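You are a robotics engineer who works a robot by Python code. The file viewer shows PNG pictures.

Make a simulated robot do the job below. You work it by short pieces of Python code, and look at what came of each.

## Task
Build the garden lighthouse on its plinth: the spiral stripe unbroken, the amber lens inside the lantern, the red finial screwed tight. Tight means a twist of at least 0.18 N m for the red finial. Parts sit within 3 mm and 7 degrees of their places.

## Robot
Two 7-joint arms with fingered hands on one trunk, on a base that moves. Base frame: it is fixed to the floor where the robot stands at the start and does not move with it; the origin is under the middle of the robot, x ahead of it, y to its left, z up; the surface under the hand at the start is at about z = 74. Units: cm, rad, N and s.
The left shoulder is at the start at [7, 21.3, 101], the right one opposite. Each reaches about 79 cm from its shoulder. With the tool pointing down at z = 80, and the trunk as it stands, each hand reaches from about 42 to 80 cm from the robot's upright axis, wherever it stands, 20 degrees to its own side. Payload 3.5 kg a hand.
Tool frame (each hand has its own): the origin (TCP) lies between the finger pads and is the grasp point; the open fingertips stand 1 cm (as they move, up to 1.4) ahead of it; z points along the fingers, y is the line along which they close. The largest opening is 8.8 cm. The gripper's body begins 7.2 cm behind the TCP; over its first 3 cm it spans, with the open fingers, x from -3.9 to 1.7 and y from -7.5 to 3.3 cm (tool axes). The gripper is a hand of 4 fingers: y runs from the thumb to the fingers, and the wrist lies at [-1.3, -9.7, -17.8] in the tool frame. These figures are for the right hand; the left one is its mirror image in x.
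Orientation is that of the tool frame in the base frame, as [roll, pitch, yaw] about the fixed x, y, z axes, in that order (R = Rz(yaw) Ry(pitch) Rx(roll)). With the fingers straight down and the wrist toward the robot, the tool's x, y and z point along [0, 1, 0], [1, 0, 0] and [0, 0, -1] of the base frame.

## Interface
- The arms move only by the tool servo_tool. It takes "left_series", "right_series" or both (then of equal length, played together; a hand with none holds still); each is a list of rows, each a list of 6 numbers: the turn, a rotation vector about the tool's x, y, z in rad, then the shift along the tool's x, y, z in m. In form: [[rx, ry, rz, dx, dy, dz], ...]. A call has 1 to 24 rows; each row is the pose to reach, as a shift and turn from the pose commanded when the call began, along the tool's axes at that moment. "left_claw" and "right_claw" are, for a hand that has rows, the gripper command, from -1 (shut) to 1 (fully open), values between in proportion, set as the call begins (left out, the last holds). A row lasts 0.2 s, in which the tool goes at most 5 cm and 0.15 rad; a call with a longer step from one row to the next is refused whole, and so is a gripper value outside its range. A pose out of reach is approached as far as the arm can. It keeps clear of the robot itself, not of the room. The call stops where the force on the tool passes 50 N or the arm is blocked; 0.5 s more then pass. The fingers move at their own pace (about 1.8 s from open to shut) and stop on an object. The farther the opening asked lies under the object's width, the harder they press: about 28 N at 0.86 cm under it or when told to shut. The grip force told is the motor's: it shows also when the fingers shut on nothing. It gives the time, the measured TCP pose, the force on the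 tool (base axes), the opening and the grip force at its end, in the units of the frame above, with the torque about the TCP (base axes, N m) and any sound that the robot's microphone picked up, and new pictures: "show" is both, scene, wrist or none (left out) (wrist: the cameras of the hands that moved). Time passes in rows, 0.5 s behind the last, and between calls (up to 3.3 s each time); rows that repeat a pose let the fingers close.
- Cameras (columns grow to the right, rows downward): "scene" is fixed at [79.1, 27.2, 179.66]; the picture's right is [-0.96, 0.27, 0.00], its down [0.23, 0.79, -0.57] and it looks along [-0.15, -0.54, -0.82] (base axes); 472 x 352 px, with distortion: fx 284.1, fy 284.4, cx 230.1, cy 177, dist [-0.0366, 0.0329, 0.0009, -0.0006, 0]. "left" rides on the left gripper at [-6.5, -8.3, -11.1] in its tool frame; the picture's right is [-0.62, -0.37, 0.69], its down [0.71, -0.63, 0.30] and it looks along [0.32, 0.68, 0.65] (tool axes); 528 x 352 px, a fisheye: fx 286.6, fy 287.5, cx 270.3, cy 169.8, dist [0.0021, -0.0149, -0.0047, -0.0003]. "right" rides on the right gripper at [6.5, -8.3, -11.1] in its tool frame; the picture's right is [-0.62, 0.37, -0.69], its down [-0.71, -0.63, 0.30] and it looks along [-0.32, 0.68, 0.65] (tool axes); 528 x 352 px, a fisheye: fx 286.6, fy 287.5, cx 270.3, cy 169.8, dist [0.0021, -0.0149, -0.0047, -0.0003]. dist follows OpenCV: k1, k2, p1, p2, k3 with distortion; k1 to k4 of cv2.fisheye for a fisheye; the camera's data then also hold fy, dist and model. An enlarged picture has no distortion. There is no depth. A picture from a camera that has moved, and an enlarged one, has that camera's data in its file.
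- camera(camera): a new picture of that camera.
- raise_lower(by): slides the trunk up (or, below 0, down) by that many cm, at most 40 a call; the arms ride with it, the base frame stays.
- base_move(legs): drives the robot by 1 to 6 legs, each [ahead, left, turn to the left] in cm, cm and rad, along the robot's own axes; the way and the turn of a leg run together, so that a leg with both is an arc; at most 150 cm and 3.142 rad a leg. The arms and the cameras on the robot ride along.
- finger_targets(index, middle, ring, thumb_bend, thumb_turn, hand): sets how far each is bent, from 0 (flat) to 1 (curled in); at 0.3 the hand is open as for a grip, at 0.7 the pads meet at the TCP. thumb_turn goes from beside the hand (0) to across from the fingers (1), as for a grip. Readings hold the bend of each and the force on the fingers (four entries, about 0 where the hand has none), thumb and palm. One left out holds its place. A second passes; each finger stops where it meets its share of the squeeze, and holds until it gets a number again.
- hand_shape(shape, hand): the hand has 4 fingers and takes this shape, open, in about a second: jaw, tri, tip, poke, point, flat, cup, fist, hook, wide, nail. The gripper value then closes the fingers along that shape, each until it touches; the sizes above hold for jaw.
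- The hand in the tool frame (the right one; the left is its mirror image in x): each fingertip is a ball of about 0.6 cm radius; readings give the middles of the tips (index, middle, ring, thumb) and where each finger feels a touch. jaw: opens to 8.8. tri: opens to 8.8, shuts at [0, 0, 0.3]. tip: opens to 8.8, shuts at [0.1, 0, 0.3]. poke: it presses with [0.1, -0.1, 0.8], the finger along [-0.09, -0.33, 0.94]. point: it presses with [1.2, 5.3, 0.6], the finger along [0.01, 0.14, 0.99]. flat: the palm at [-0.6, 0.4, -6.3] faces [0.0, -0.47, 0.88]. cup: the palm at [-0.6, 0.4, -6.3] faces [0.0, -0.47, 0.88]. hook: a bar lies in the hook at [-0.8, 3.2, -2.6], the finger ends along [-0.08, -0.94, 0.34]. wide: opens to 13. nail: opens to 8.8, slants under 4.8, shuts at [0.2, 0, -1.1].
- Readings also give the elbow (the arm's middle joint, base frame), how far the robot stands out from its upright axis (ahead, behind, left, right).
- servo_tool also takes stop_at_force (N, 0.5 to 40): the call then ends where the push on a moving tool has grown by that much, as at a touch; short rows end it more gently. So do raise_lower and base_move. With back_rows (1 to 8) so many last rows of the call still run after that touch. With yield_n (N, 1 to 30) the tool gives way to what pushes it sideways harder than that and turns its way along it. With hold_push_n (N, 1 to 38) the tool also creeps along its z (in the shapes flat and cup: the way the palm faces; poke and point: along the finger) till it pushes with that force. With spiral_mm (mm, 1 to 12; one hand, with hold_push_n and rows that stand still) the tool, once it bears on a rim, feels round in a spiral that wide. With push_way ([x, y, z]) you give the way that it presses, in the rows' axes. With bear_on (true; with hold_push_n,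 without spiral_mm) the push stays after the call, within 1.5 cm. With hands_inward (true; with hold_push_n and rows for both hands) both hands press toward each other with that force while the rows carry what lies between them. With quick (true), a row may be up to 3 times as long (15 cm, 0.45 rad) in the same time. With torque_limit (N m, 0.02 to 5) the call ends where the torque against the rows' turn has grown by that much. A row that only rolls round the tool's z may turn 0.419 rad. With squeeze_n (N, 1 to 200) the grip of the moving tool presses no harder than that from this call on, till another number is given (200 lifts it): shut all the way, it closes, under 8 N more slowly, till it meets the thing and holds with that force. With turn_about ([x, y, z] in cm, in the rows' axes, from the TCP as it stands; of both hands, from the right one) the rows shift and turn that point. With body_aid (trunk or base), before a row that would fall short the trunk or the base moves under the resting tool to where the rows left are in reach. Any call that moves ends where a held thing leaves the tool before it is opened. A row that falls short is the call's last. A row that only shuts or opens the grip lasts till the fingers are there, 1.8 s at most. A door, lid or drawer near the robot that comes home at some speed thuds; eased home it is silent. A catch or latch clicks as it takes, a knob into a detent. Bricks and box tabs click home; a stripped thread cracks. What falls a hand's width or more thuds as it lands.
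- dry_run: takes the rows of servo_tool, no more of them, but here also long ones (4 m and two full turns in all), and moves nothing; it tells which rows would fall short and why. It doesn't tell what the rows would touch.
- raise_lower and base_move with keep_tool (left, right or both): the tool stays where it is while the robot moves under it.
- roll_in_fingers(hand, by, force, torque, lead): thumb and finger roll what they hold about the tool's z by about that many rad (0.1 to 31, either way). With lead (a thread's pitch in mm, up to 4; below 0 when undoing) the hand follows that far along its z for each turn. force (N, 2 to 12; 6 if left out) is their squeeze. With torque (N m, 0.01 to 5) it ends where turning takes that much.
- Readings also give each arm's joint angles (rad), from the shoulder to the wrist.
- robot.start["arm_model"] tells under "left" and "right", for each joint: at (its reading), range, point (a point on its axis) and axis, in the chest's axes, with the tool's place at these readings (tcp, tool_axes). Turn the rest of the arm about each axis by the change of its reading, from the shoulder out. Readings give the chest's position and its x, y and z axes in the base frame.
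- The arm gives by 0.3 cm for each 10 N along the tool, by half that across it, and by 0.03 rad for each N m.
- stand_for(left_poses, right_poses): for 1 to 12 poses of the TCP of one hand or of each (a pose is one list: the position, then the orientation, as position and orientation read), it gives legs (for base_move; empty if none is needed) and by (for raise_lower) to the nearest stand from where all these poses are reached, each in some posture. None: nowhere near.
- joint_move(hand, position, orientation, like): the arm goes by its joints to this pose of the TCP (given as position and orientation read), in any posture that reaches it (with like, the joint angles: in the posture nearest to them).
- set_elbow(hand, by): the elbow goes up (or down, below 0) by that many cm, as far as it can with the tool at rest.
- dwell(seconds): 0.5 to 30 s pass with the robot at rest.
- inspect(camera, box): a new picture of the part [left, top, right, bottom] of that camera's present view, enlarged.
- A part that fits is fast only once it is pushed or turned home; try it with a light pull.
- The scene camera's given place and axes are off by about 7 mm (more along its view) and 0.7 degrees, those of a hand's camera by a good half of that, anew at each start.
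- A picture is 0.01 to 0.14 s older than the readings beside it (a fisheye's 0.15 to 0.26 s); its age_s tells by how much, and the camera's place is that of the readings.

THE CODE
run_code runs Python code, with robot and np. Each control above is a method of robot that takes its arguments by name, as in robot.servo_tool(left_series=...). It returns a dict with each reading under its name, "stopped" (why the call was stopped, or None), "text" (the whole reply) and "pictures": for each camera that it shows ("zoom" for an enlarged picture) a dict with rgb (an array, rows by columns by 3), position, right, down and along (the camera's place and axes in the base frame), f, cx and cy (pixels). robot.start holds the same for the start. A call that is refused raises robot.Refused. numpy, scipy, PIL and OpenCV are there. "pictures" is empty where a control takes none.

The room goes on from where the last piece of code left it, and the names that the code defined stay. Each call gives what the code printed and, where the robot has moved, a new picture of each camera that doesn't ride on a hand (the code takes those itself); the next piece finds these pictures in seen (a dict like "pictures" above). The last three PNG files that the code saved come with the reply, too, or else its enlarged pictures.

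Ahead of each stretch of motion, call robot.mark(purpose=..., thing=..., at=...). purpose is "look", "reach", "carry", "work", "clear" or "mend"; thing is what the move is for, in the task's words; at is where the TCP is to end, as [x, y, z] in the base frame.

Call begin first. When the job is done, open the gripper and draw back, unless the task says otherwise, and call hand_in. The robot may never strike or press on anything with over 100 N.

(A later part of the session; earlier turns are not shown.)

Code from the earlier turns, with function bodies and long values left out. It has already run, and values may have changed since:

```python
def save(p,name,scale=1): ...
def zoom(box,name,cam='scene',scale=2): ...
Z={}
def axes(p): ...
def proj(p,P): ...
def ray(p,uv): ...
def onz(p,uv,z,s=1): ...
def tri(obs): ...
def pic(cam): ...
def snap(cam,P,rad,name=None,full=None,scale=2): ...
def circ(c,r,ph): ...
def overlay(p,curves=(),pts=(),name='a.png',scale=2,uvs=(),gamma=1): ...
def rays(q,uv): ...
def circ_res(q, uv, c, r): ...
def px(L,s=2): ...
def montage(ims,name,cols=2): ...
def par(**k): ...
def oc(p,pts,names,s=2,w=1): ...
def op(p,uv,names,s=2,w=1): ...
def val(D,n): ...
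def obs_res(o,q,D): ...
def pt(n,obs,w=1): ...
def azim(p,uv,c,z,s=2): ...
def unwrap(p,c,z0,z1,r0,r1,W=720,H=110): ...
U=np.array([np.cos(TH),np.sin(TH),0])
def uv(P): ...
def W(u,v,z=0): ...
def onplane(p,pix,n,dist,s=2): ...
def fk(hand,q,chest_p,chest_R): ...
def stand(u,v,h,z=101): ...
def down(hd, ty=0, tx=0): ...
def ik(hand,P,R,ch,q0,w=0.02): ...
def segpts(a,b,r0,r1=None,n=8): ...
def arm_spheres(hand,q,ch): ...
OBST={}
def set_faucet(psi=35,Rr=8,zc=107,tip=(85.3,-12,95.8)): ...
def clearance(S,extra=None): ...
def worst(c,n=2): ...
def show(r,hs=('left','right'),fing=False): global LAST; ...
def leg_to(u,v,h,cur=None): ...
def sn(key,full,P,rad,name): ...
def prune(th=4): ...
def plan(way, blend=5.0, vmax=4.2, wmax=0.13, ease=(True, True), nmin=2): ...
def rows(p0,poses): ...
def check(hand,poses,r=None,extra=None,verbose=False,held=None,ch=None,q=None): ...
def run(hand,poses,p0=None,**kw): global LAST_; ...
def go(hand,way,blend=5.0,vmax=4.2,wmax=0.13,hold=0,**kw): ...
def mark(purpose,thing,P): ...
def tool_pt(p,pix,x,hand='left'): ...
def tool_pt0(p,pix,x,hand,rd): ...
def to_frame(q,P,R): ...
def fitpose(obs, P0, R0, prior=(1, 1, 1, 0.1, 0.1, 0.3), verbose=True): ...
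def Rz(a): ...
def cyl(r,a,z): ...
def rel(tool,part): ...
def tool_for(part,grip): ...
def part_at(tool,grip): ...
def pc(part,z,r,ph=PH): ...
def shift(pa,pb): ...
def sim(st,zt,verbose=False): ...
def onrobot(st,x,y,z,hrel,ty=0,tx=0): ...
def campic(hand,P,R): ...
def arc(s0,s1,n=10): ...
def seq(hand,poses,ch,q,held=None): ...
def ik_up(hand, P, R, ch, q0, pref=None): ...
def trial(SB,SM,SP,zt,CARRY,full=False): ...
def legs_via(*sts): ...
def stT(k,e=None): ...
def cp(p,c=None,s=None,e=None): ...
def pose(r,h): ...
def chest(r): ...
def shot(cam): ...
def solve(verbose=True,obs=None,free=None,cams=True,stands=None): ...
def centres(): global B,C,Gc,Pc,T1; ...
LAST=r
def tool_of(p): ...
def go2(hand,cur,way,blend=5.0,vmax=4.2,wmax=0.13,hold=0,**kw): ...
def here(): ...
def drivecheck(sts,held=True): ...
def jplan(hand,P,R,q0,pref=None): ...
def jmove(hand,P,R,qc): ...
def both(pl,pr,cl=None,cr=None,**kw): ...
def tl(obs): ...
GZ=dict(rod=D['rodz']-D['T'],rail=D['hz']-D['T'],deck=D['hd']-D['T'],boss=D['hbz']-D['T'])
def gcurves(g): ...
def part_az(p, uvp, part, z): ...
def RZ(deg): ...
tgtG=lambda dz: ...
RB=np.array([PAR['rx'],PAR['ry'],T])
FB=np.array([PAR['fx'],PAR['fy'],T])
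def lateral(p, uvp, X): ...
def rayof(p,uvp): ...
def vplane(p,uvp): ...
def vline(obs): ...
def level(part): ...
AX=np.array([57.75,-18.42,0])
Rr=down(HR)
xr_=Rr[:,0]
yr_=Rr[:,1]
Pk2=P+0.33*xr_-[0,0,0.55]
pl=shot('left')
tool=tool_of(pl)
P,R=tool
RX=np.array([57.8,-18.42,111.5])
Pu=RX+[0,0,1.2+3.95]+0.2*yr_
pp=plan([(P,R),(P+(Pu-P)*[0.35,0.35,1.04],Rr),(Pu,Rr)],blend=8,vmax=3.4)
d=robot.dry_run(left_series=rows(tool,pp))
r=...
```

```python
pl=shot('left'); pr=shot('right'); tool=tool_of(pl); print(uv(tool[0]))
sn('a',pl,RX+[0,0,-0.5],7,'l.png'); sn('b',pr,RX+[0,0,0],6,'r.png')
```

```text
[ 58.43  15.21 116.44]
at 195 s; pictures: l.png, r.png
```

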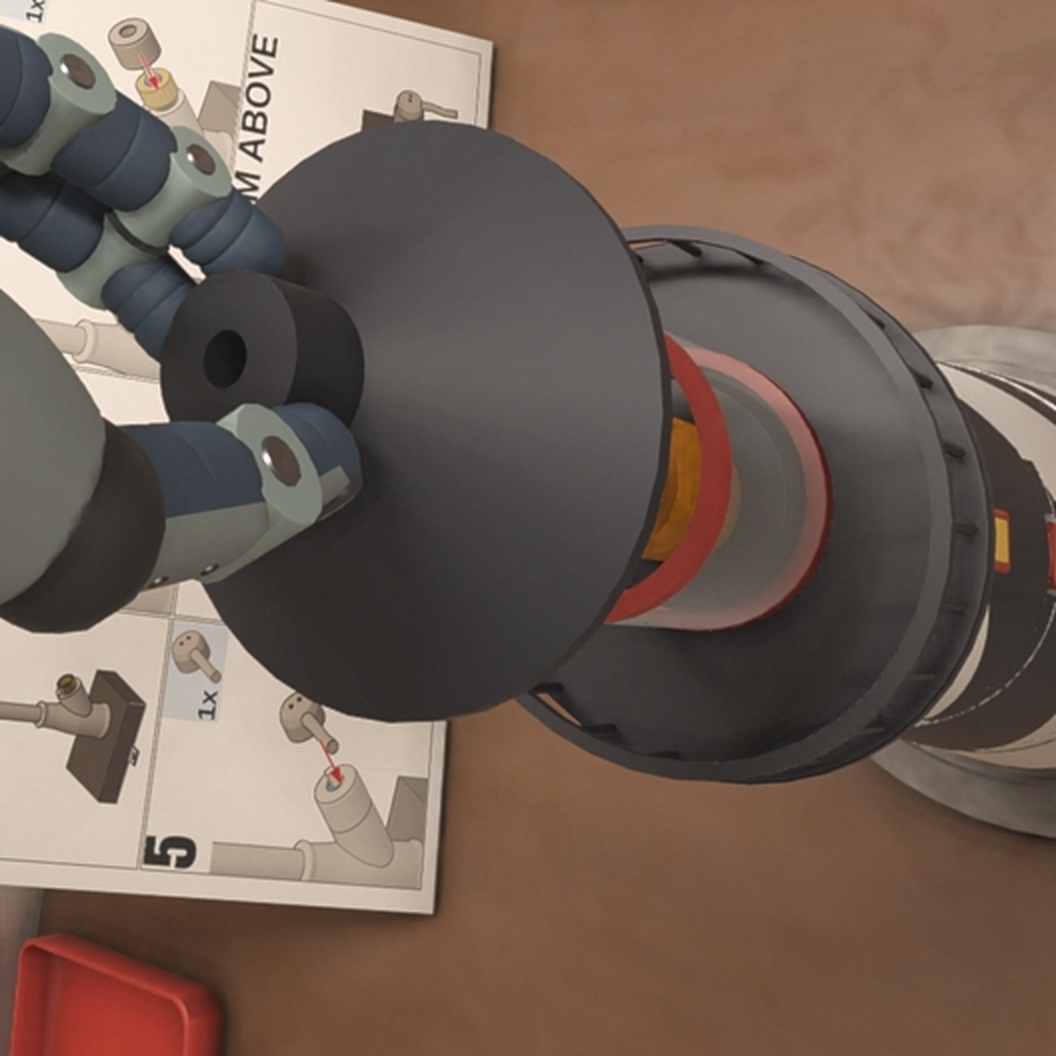

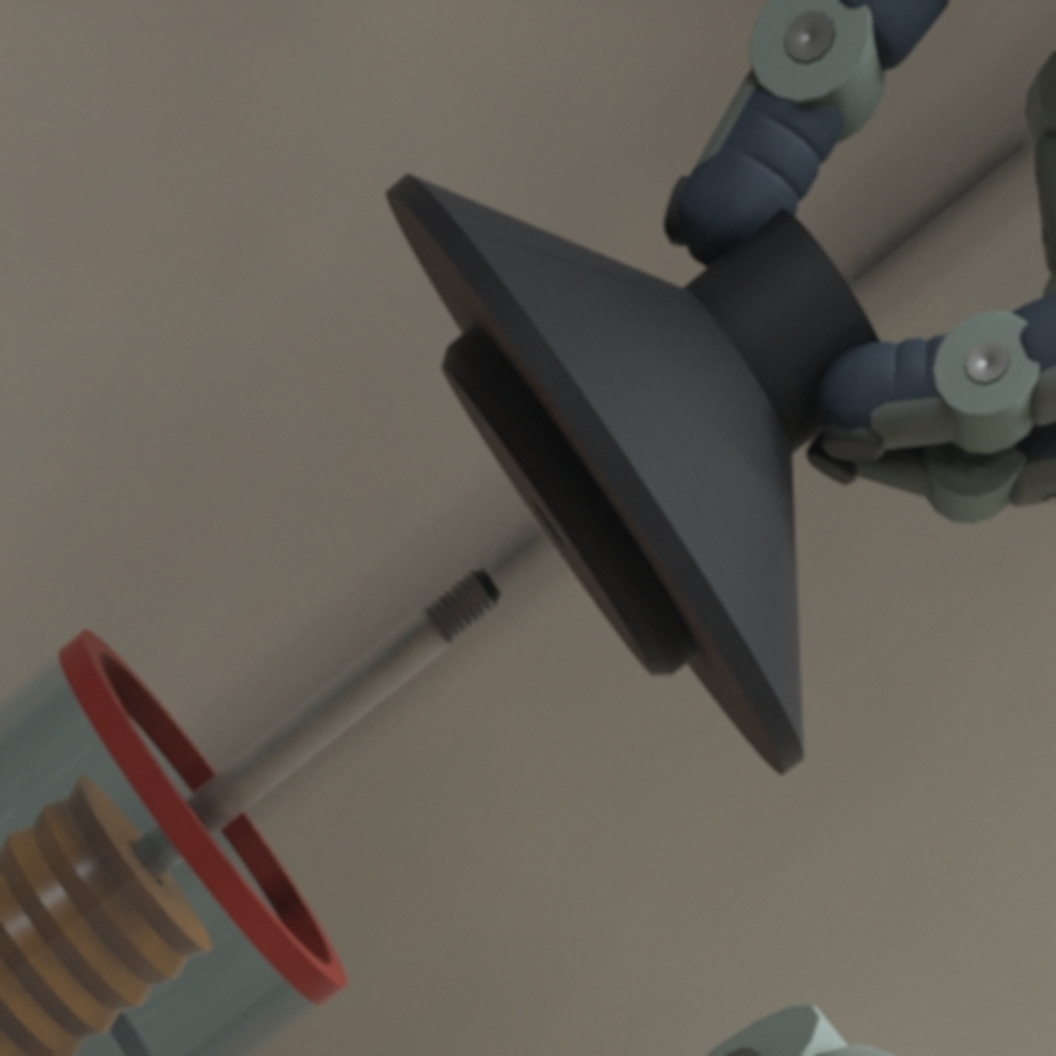

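```python
fo=[('p',Z['a'],(226,358),(0,0,4.13)),
('c',Z['a'],[(161,365),(178,312),(235,268),(275,285),(297,345),(283,405)],(4.13,1.19)),
('c',Z['a'],[(258,197),(320,152),(420,121),(500,136),(580,192),(640,290),(662,410),(645,530),(600,625),(520,695),(400,721),(300,690),(235,635),(203,585)],(0.82,4.28)),
('p',Z['b'],(549,526),(0,0,0)),('c',Z['b'],[(409,174),(804,757),(610,445)],(0.82,4.28)),('p',Z['b'],(606,466),(0,0,0.82))]
f2=fitpose(fo,tool[0]-[0,0,3.95],np.eye(3),prior=(1,1,1,0.1,0.1,0.003))
go_=[('c',Z['a'],[(625,229),(680,225),(760,245),(850,305),(915,390),(948,490),(945,580),(900,680),(830,745),(740,773),(660,772),(580,745),(520,700)],(GZ['rail'],5.32)),
 ('p',Z['b'],(491,581),(0,0,11.9)),('p',Z['b'],(207,812),(0,0,7.2))]
g3=fitpose(go_,AX+[0,0,99.6],np.eye(3),prior=(1,1,0.1,0.01,0.01,0.003))
lo_=[('c',Z['a'],[(668,335),(710,385),(731,460),(715,540),(680,585),(625,617)],(5.42,2.86)),('p',Z['b'],(216,806),(0,0,5.42)),
     ('c',Z['a'],[(730,356),(790,402),(826,480),(815,560),(770,610)],(0.35,2.86))]
n3=fitpose(lo_,AX+[0,0,101.45],np.eye(3),prior=(1,1,0.1,0.005,0.005,0.003))
print('roof',f2[0],f2[1][:,2]); print('rod top',g3[0]+11.9*g3[1][:,2],g3[0]); print('lantern top',n3[0]+5.42*n3[1][:,2])
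overlay(Z['a'],[pc(f2,4.13,1.19),pc(f2,0.82,4.28),pc(g3,GZ['rail'],5.32),pc(n3,5.42,2.86),pc(n3,0.35,2.86)],name='l.png',scale=2,gamma=0.7)
overlay(Z['b'],[pc(f2,4.13,1.19),pc(f2,0.82,4.28),pc(f2,0,0.38),pc(n3,5.42,2.86),pc(g3,11.9,0.2)],name='r.png',scale=2,gamma=0.7)
```

```text
fit [ 58.36  15.35 112.47] axis [-0.  0.  1.] az 32.6 sd [0.02 0.02 0.02 0.   0.   0.  ] rms [0.4, 0.7, 1.4, 1.9, 2.8, 2.5]
fit [58.8  15.47 99.57] axis [-0.01  0.02  1.  ] az 32.6 sd [0.03 0.02 0.03 0.01 0.01 0.  ] rms [0.9, 0.9, 1.0]
fit [ 58.64  15.42 101.53] axis [-0.01  0.    1.  ] az 32.6 sd [0.02 0.02 0.04 0.   0.   0.  ] rms [0.7, 0.8, 0.8]
roof [ 57.45 -18.46 112.47] [0. 0. 1.]
rod top [ 57.84 -18.35 111.47] [ 57.89 -18.6   99.57]
lantern top [ 57.67 -18.52 106.95]
at 195 s; pictures: l.png, r.png
```

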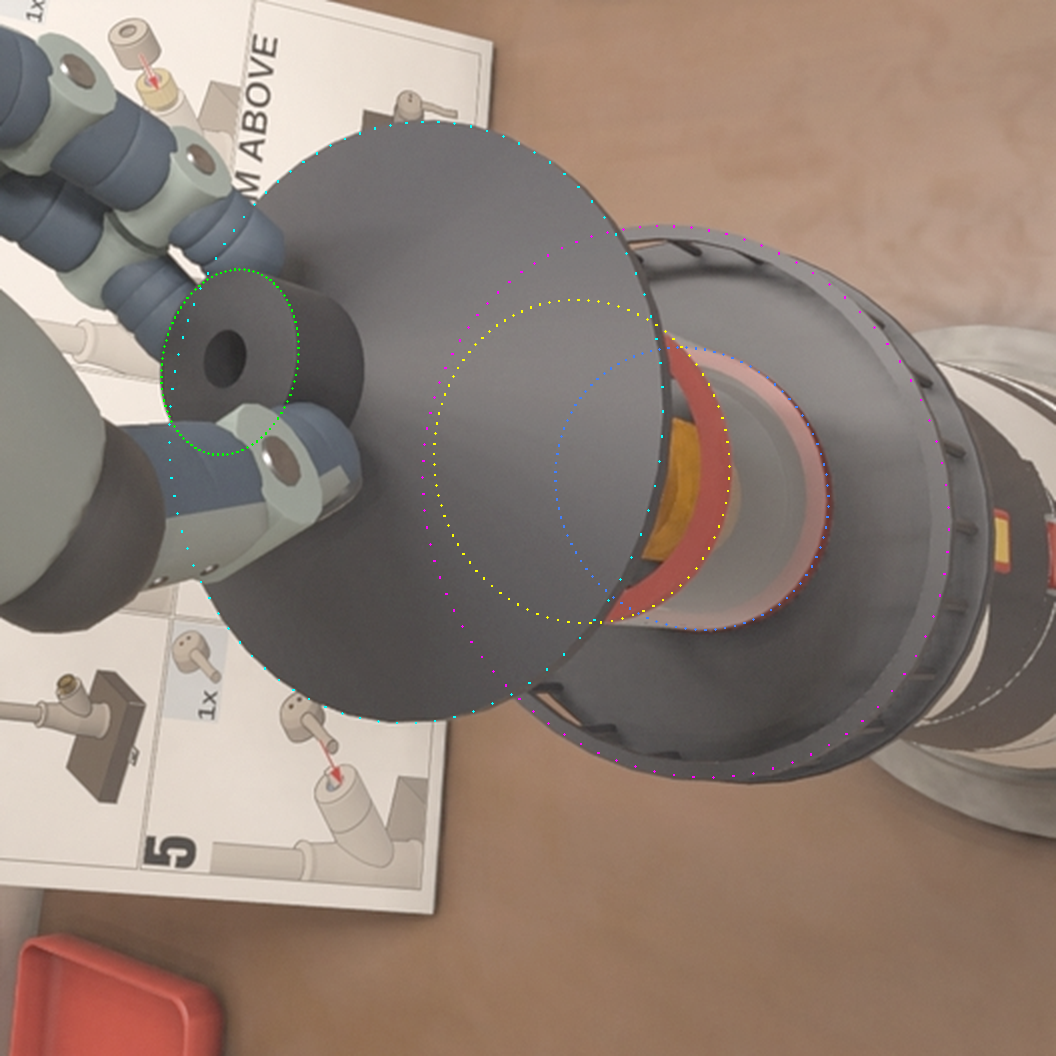

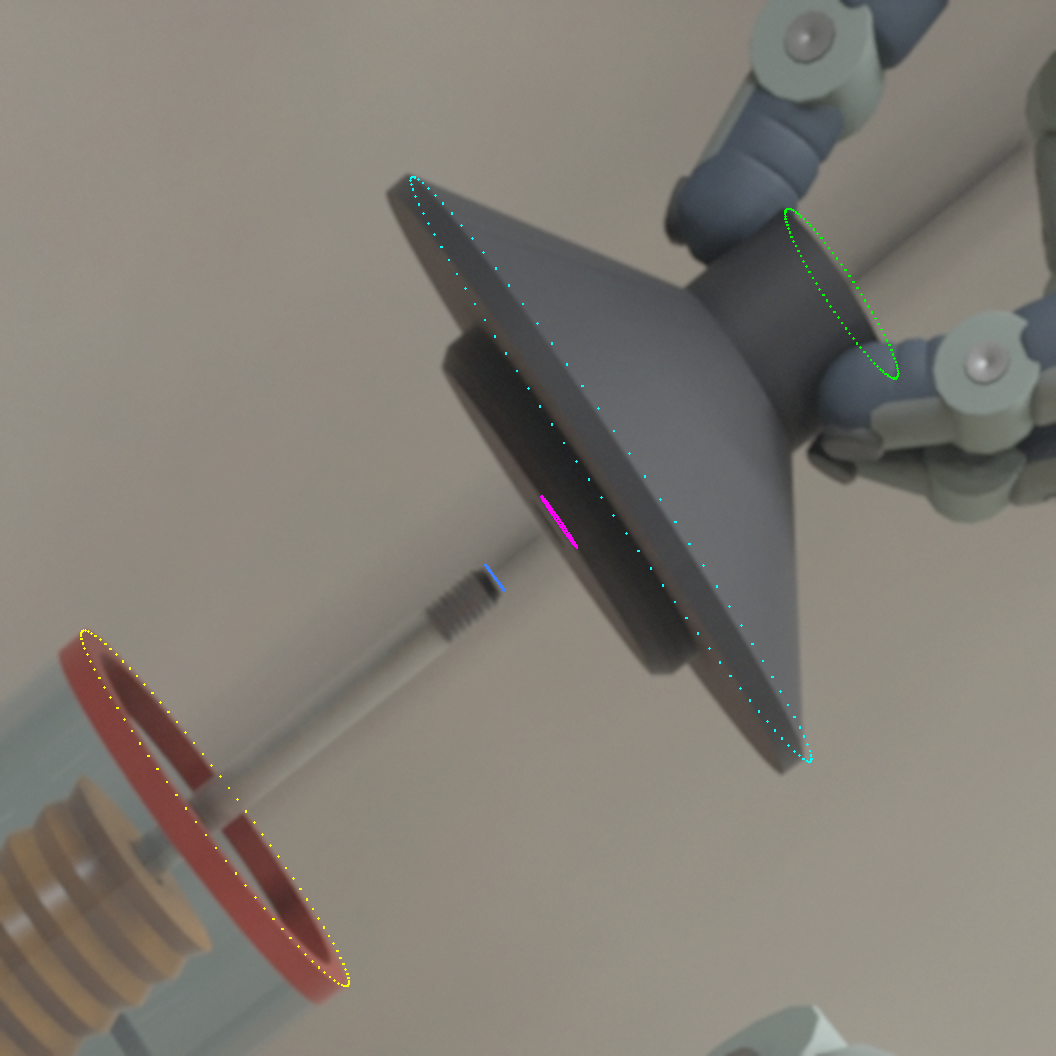

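```python
def pj(p,X): return np.array(proj(cp(p),X)).ravel()*2
sn('b2',pr,RX+[0,0,0.5],2,'r.png')
fl=fitpose(fo[:3],f2[0],np.eye(3),prior=(1,1,1,0.1,0.1,0.003))
gl=fitpose(go_[:1],g3[0],np.eye(3),prior=(1,1,1,0.003,0.003,0.003))
nl=fitpose([lo_[0],lo_[2]],n3[0],np.eye(3),prior=(1,1,1,0.003,0.003,0.003))
hole=vline([(Z['a'],pj(Z['a'],fl[0])),(Z['b'],(549,526))])[0]
top=vline([(Z['a'],(226,358)),(Z['b'],(835,290))])[0]
rod=vline([(Z['a'],pj(Z['a'],gl[0]+[0,0,3.74])),(Z['b'],(491,581))])[0]
rod2=vline([(Z['a'],pj(Z['a'],nl[0]+[0,0,5.42])),(Z['b'],(216,806))])[0]
print('hole',hole,'top',top,'rod',rod,'lantern',rod2)
```

```text
fit [ 58.35  15.34 112.48] axis [0.   0.01 1.  ] az 32.5 sd [0.02 0.02 0.03 0.   0.   0.  ] rms [0.5, 0.7, 1.4]
fit [58.73 15.51 99.6 ] axis [-0.  0.  1.] az 32.5 sd [0.02 0.02 0.05 0.   0.   0.  ] rms [1.0]
fit [ 58.76  15.38 101.07] axis [-0.  0.  1.] az 32.6 sd [0.05 0.05 0.23 0.   0.   0.  ] rms [0.6, 1.2]
hole [ 57.41 -18.44] top [ 57.36 -18.4 ] rod [ 57.72 -18.41] lantern [ 57.62 -18.49]
at 195 s; pictures: r.png
```

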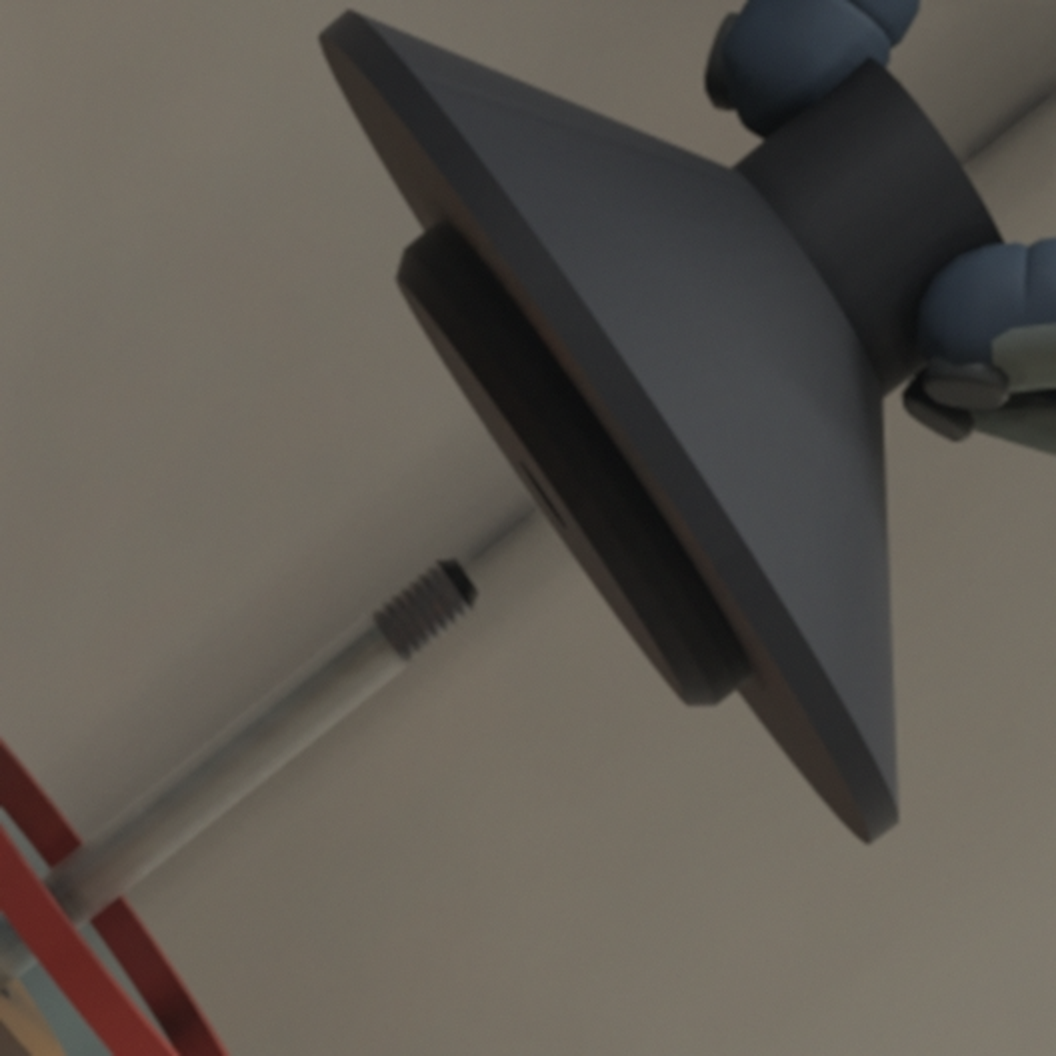

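```python
P,R=tool
a=(P+[0.31,0.0,-0.65],R)
r=run('left',[(P+(a[0]-P)*f,R) for f in (0.4,0.8,1,1)],p0=tool); show(r,('left',),True)
```

```text
t 196.6 stopped: None base [ 9.59 15.83] -0.3 chest z 116.76 {}
  left uv [ 58.68  15.77 115.68] hd -48.3 z [ 0.01  0.01 -1.  ] F [-0.2, -0.2, -1.0] M [0.01, 0.02, -0.01] w 1.5 grip 8.5 q [2.862, -0.129, 0.206, 1.737, -0.452, -0.482, -0.246] elb [ 27.23  32.78 144.37]
   tips [[-0.71, 1.2, 0.34], [0.7, 1.25, 0.4], [2.05, -0.39, -5.49], [-0.16, -1.7, 0.25]] bend [0.64, 0.64, 1.0, 0.62, 1.0] ff [4.2, 4.3, 0.0, 0.1, 7.9, 0.0] {'left_touch': [[-0.58, 0.92, 0.33], [0.48, 0.98, 0.38], None, [-0.1, -1.19, 0.3]]}
t 196.6 stopped: None base [ 9.59 15.83] -0.3 chest z 116.76 {}
  left uv [ 58.68  15.77 115.68] hd -48.3 z [ 0.01  0.01 -1.  ] F [-0.2, -0.2, -1.0] M [0.01, 0.02, -0.01] w 1.5 grip 8.5 q [2.862, -0.129, 0.206, 1.737, -0.452, -0.482, -0.246] elb [ 27.23  32.78 144.37]
   tips [[-0.71, 1.2, 0.34], [0.7, 1.25, 0.4], [2.05, -0.39, -5.49], [-0.16, -1.7, 0.25]] bend [0.64, 0.64, 1.0, 0.62, 1.0] ff [4.2, 4.3, 0.0, 0.1, 7.9, 0.0] {'left_touch': [[-0.58, 0.92, 0.33], [0.48, 0.98, 0.38], None, [-0.1, -1.19, 0.3]]}
at 197 s; pictures: scene
```

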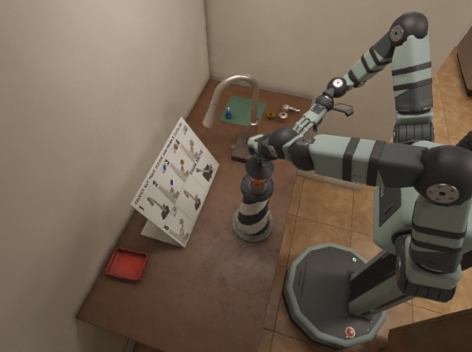

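```python
gripF=rel(tool,fl)
pl=shot('left'); pr=shot('right'); tool=tool_of(pl); print(tool[0])
fh=part_at(tool,gripF); print(fh[0])
sn('a',pl,RX+[0,0,-0.5],7,'l.png'); sn('b',pr,RX+[0,0,0.5],2,'r.png')
overlay(Z['a'],[pc(fh,4.13,1.19),pc(fh,0.82,4.28),pc(gl,GZ['rail'],5.32)],name='l.png',scale=2,gamma=0.7)
```

```text
[ 57.95 -18.44 115.71]
[ 57.98 -18.29 111.75]
at 197 s; pictures: r.png, l.png
```

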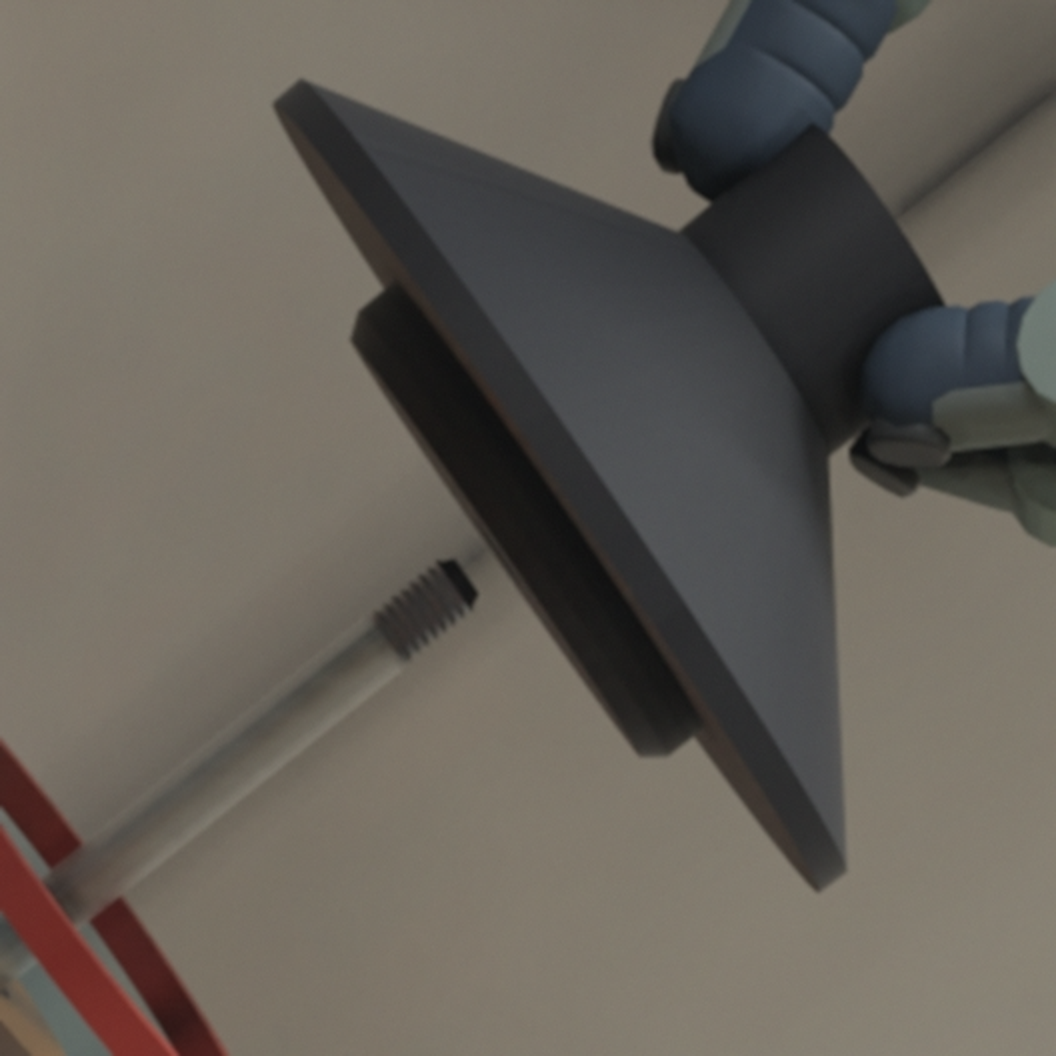

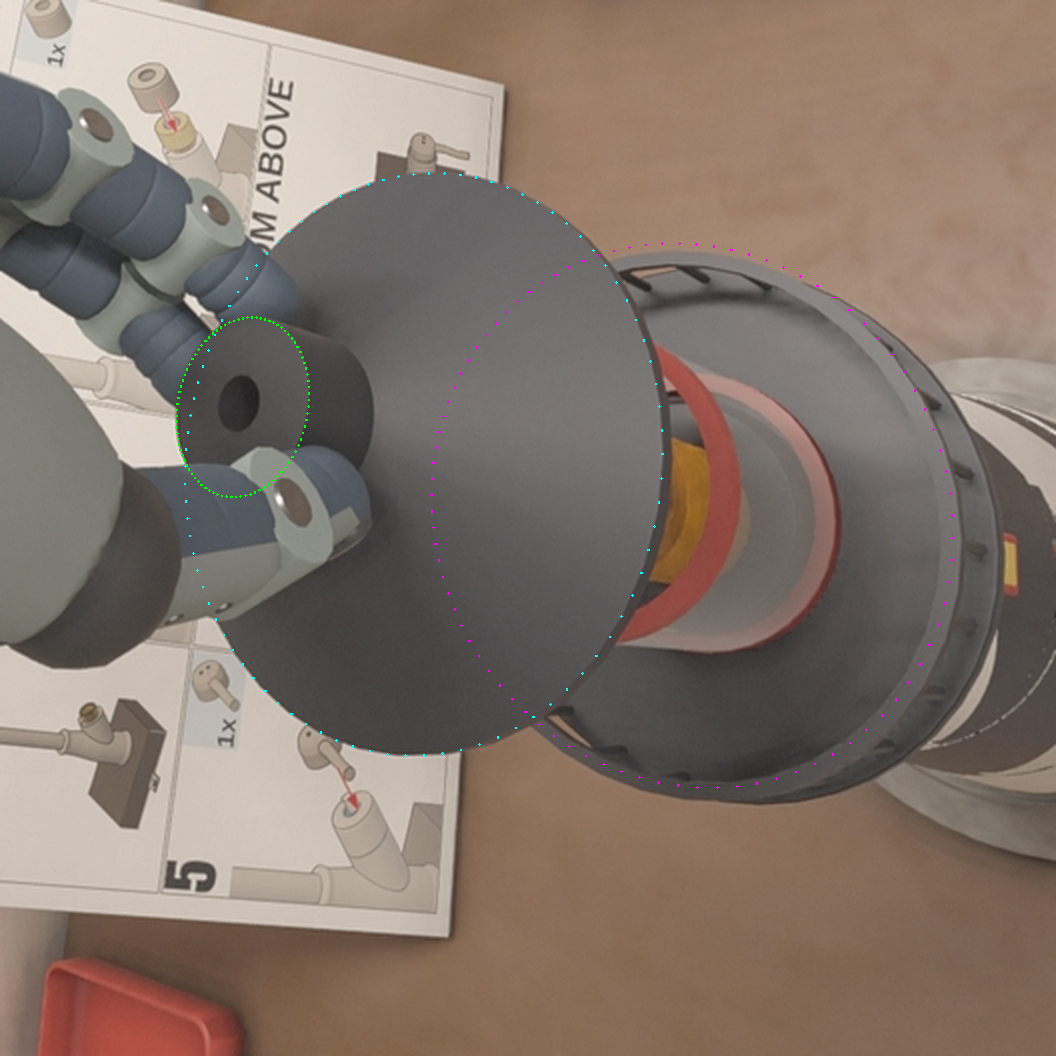

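```python
gl2=fitpose([('c',Z['a'],[(620,258),(685,250),(770,271),(860,330),(925,415),(960,510),(956,600),(912,700),(840,765),(750,796),(670,794),(590,768),(535,722)],(GZ['rail'],5.32))],gl[0],np.eye(3),prior=(1,1,1,0.003,0.003,0.003))
hb=((351+640)/2,(339+756)/2); hb2=((274+818)/2,(105+893)/2)
hole=vline([(Z['a'],pj(Z['a'],fh[0])),(Z['b'],hb)])[0]
hole2=vline([(Z['a'],pj(Z['a'],fh[0])),(Z['b'],hb2)])[0]
rod=vline([(Z['a'],pj(Z['a'],gl2[0]+[0,0,3.74])),(Z['b'],(466,576))])[0]
print(hole,hole2,rod)
```

```text
fit [58.67 15.69 99.5 ] axis [-0.  0.  1.] az 32.5 sd [0.02 0.02 0.06 0.   0.   0.  ] rms [1.6]
[ 57.98 -18.29] [ 57.93 -18.25] [ 57.9  -18.35]
at 197 s; pictures: none, as the robot has not moved
```

```python
P,R=tool
dxy=np.array([-0.05,-0.10,0])
zs=[0.03,0.12,0.3,0.5,0.75,1.0,1.2,1.4,1.65,2.0,2.4,2.85,3.3,3.75,4.15,4.5,4.8,5.1,5.35,5.6,5.8]
pp=[(P+dxy*min(1,(i+1)/1.5)-[0,0,z],R) for i,z in enumerate(zs)]
mark('carry','roof',pp[-1][0]+[0,0,0.4])
r=run('left',pp+[pp[-1]]*2,p0=tool,stop_at_force=6); show(r,('left',),True)
pl=shot('left'); pr=shot('right'); tool=tool_of(pl); fh=part_at(tool,gripF); print(fh[0])
sn('a',pl,RX+[0,0,-2],6,'l.png'); sn('b',pr,RX+[0,0,-2.5],6,'r.png')
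```

```text
t 201.6 stopped: None base [ 9.59 15.83] -0.3 chest z 116.76 {}
  left uv [ 58.8   15.64 110.15] hd -48.2 z [ 0.01  0.   -1.  ] F [-0.9, -0.2, 3.9] M [-0.05, -0.05, 0.01] w 1.49 grip 12.4 q [2.787, -0.166, 0.195, 1.827, -0.435, -0.316, -0.305] elb [ 29.23  31.73 143.13]
   tips [[-0.71, 1.2, 0.34], [0.88, 1.19, 0.4], [2.11, -0.29, -5.56], [0.0, -1.56, 0.18]] bend [0.65, 0.64, 1.0, 0.61, 1.0] ff [6.0, 7.3, 0.0, 0.0, 11.7, 0.0] {'left_touch': [[-0.54, 0.97, 0.29], [0.52, 1.04, 0.55], None, [-0.17, -1.13, 0.13]]}
t 201.6 stopped: None base [ 9.59 15.83] -0.3 chest z 116.76 {}
  left uv [ 58.8   15.64 110.15] hd -48.2 z [ 0.01  0.   -1.  ] F [-0.9, -0.2, 3.9] M [-0.05, -0.05, 0.01] w 1.49 grip 12.4 q [2.787, -0.166, 0.195, 1.827, -0.435, -0.316, -0.305] elb [ 29.23  31.73 143.13]
   tips [[-0.71, 1.2, 0.34], [0.88, 1.19, 0.4], [2.11, -0.29, -5.56], [0.0, -1.56, 0.18]] bend [0.65, 0.64, 1.0, 0.61, 1.0] ff [6.0, 7.3, 0.0, 0.0, 11.7, 0.0] {'left_touch': [[-0.54, 0.97, 0.29], [0.52, 1.04, 0.55], None, [-0.17, -1.13, 0.13]]}
[ 57.96 -18.44 106.28]
at 202 s; pictures: scene, l.png, r.png
```

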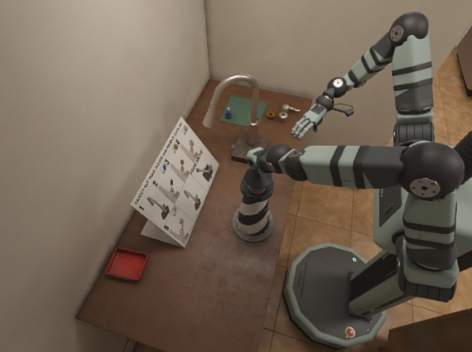

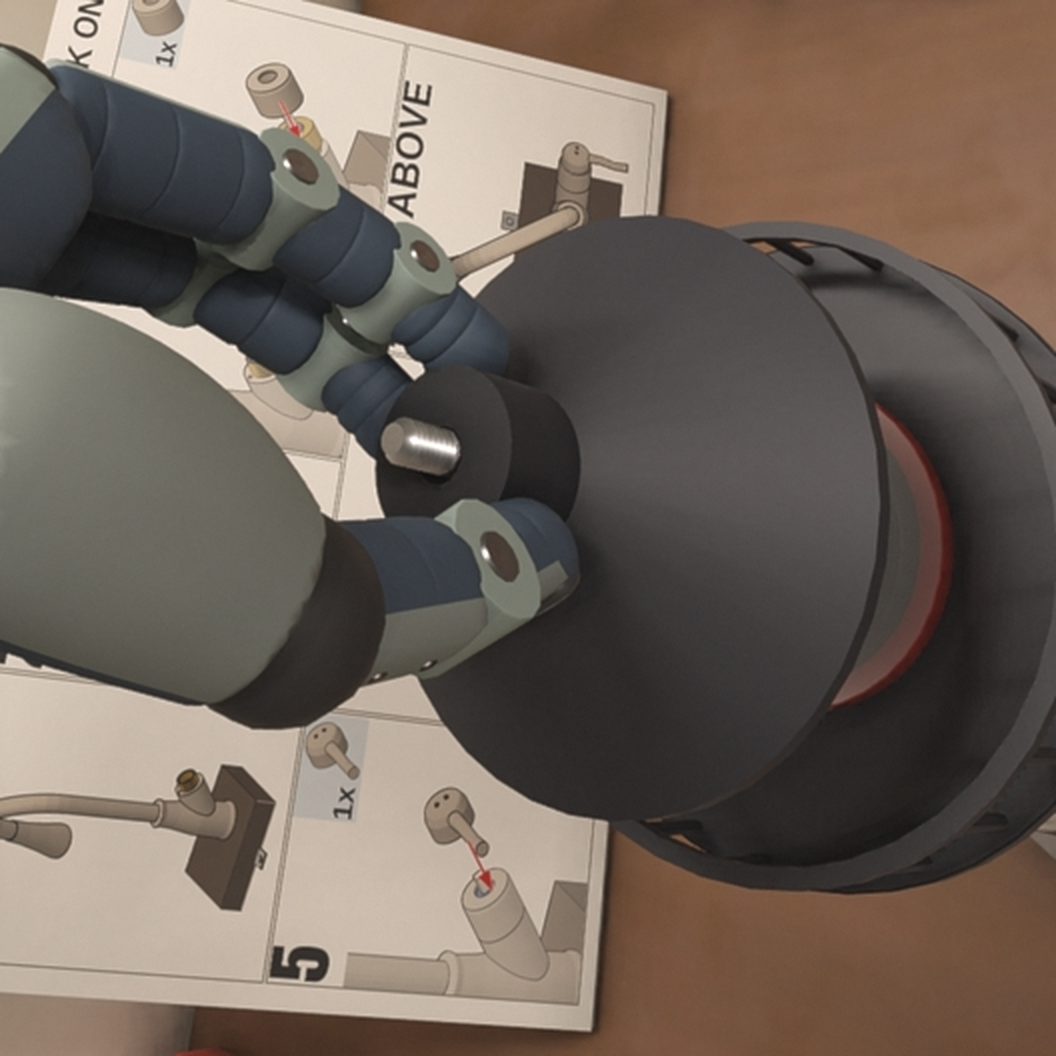

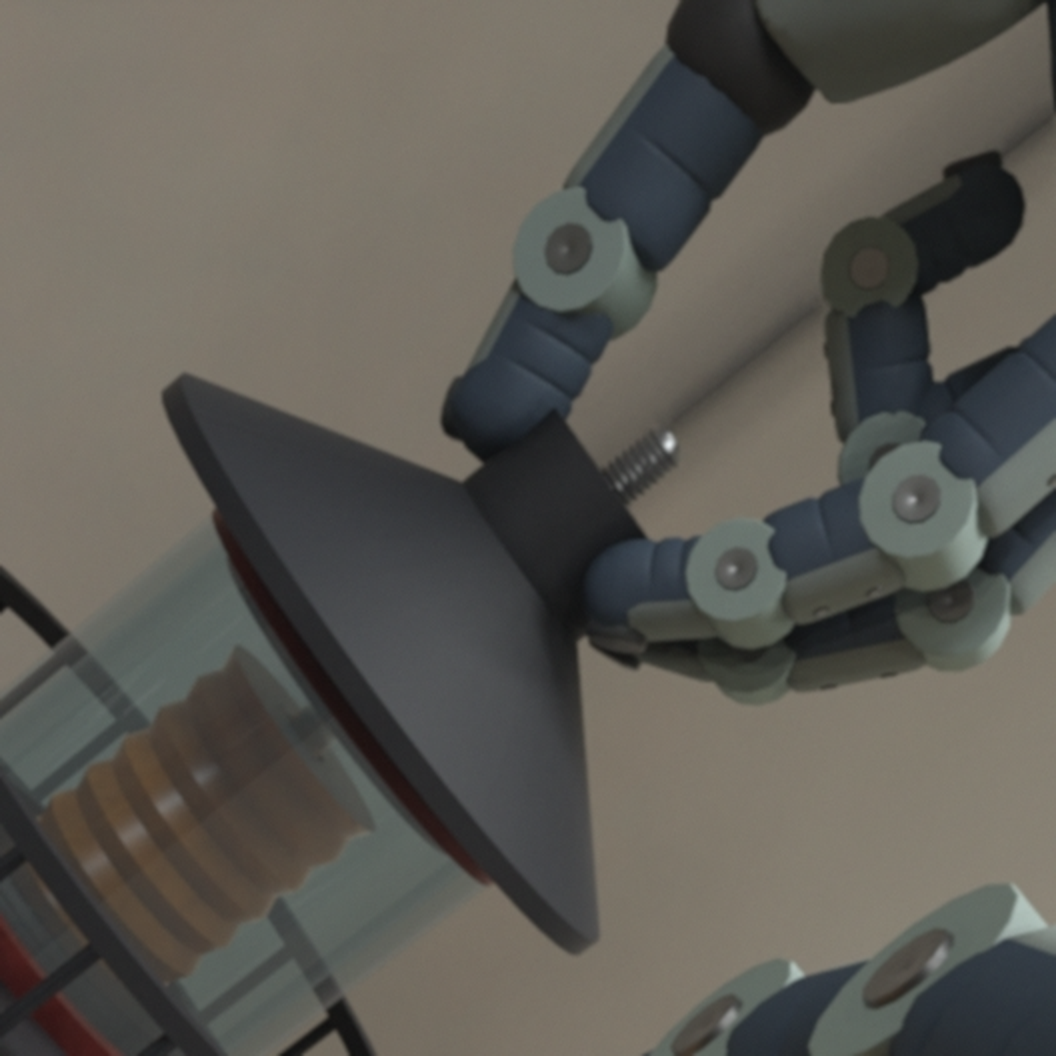

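```python
OBST['roof']=[(AX+[r_*np.cos(a),r_*np.sin(a),z],0.2) for a in np.linspace(0,2*np.pi,16,endpoint=False) for r_,z in ((4.2,107.1),(2.7,108.1),(1.1,109.2),(1.1,110.3))]
P,R=tool
LOBS=(W(47,39,104.5),down(-62,0,-25))
way=[(P,R),(P+[0,0,4.2],R),(P+[0,0,4.0]+(LOBS[0]-P)*[0.4,0.4,0],down(-54,0,-10)),LOBS]
ppL=plan(way,blend=2.5,vmax=3.4)
for q in ppL: print(uv(q[0]))
check('left',ppL[1:])
print(robot.dry_run(left_series=rows(tool,ppL))['text'])
ps=shot('scene'); sn('s',ps,FB+[0,0,2],5,'s.png')
print(proj(cp(pr),FB))
```

```text
[ 58.81  15.5  111.35]
[ 58.65  15.83 113.49]
[ 57.29  18.53 114.38]
[ 55.8   21.49 114.32]
[ 54.32  24.43 114.04]
[ 52.97  27.13 112.71]
[ 51.7   29.64 110.97]
[ 50.44  32.16 109.23]
[ 49.17  34.68 107.48]
[ 48.09  36.84 105.99]
[ 47.36  38.28 105.  ]
[ 47.   39.  104.5]
ik err 0.00 q end [ 2.85  0.55 -0.68  2.28 -0.93 -0.47 -1.5 ] [(3.2, 'rod', 'fing'), (3.5, 'roof', 'fing'), (6.3, 'lantern', 'fing'), (8.3, 'lens', 'fing'), (9.1, 'rail', 'fing')]
every row is in reach
left fingertips at the last pose, as now bent (base frame): [[59.8, 6.4, 104.5], [61.4, 6.3, 104.4], [63.0, 10.0, 109.2], [60.8, 9.0, 103.4]]
[[154.24 449.47]]
at 202 s; pictures: scene, s.png
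```

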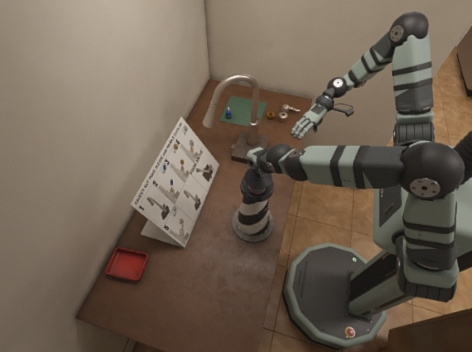

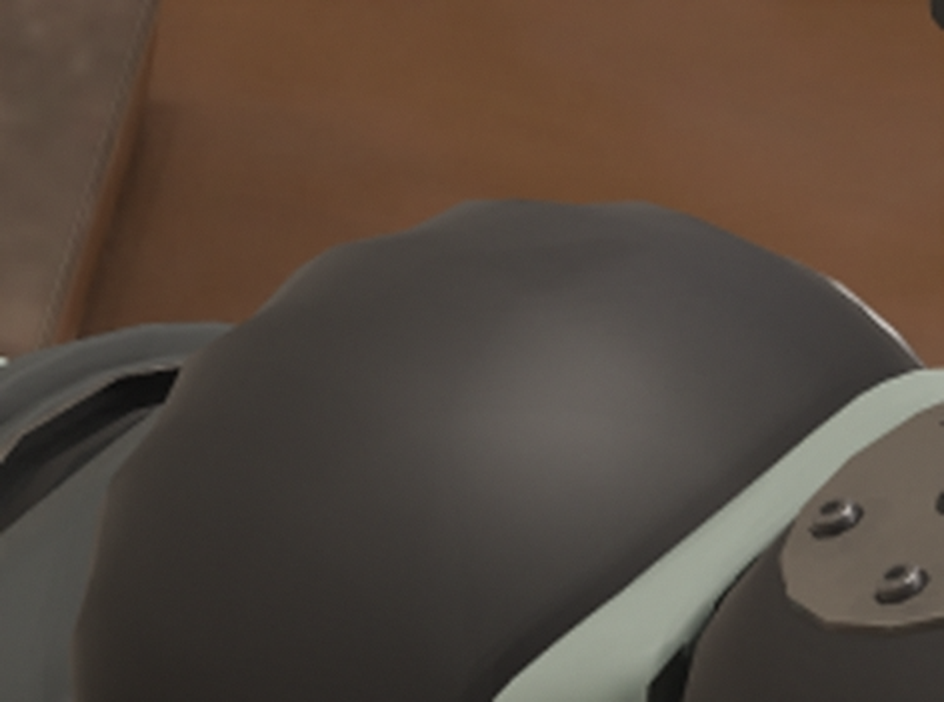

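```python
mark('clear','roof',LOBS[0])
r=robot.servo_tool(left_series=[[0]*6],left_claw=0.0); show(r,('left',),True)
r=run('left',list(ppL),p0=tool)
```

```text
t 203.7 stopped: None base [ 9.59 15.83] -0.3 chest z 116.87 {}
  left uv [ 58.79  15.64 110.12] hd -48.3 z [ 0.01  0.01 -1.  ] F [0.1, 1.1, -0.5] M [0.01, 0.02, 0.02] w 4.38 grip 0.0 q [2.789, -0.166, 0.197, 1.827, -0.433, -0.319, -0.304] elb [ 29.23  31.73 143.13]
   tips [[-0.64, 2.8, 0.32], [0.88, 2.86, 0.27], [2.05, -0.62, -4.7], [0.0, -2.87, 0.12]] bend [0.5, 0.5, 0.95, 0.51, 1.0] ff [0.0, 0.0, 0.1, 0.0, 0.0, 0.0] {}
t 207.3 stopped: None base [ 9.59 15.83] -0.3 chest z 116.83 {}
  left uv [ 47.04  38.94 104.26] hd -61.9 z [ 0.19 -0.37 -0.91] F [0.7, -0.1, 0.0] M [0.01, 0.01, 0.03] w 4.43 grip 0.0 q [2.742, 0.433, -0.757, 2.283, -1.136, -0.445, -1.478] elb [ 28.78  51.17 139.83]
   tips [[-0.64, 2.8, 0.32], [0.88, 2.86, 0.27], [2.05, -0.61, -4.68], [0.0, -2.87, 0.12]] bend [0.5, 0.5, 0.95, 0.5, 1.0] ff [0.0, 0.0, 0.1, 0.0, 0.1, 0.1] {}
at 207 s; pictures: scene
```

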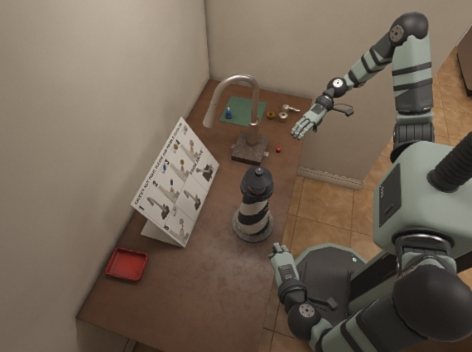

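```python
pl=shot('left'); pr=shot('right')
sn('rl',pl,RX+[0,0,-3],6.5,'l.png'); sn('rr',pr,RX+[0,0,-0.5],2,'r.png')
sn('fl',pl,FB+[0,0,2],3,'l2.png')
```

```text
at 207 s; pictures: l.png, r.png, l2.png
```

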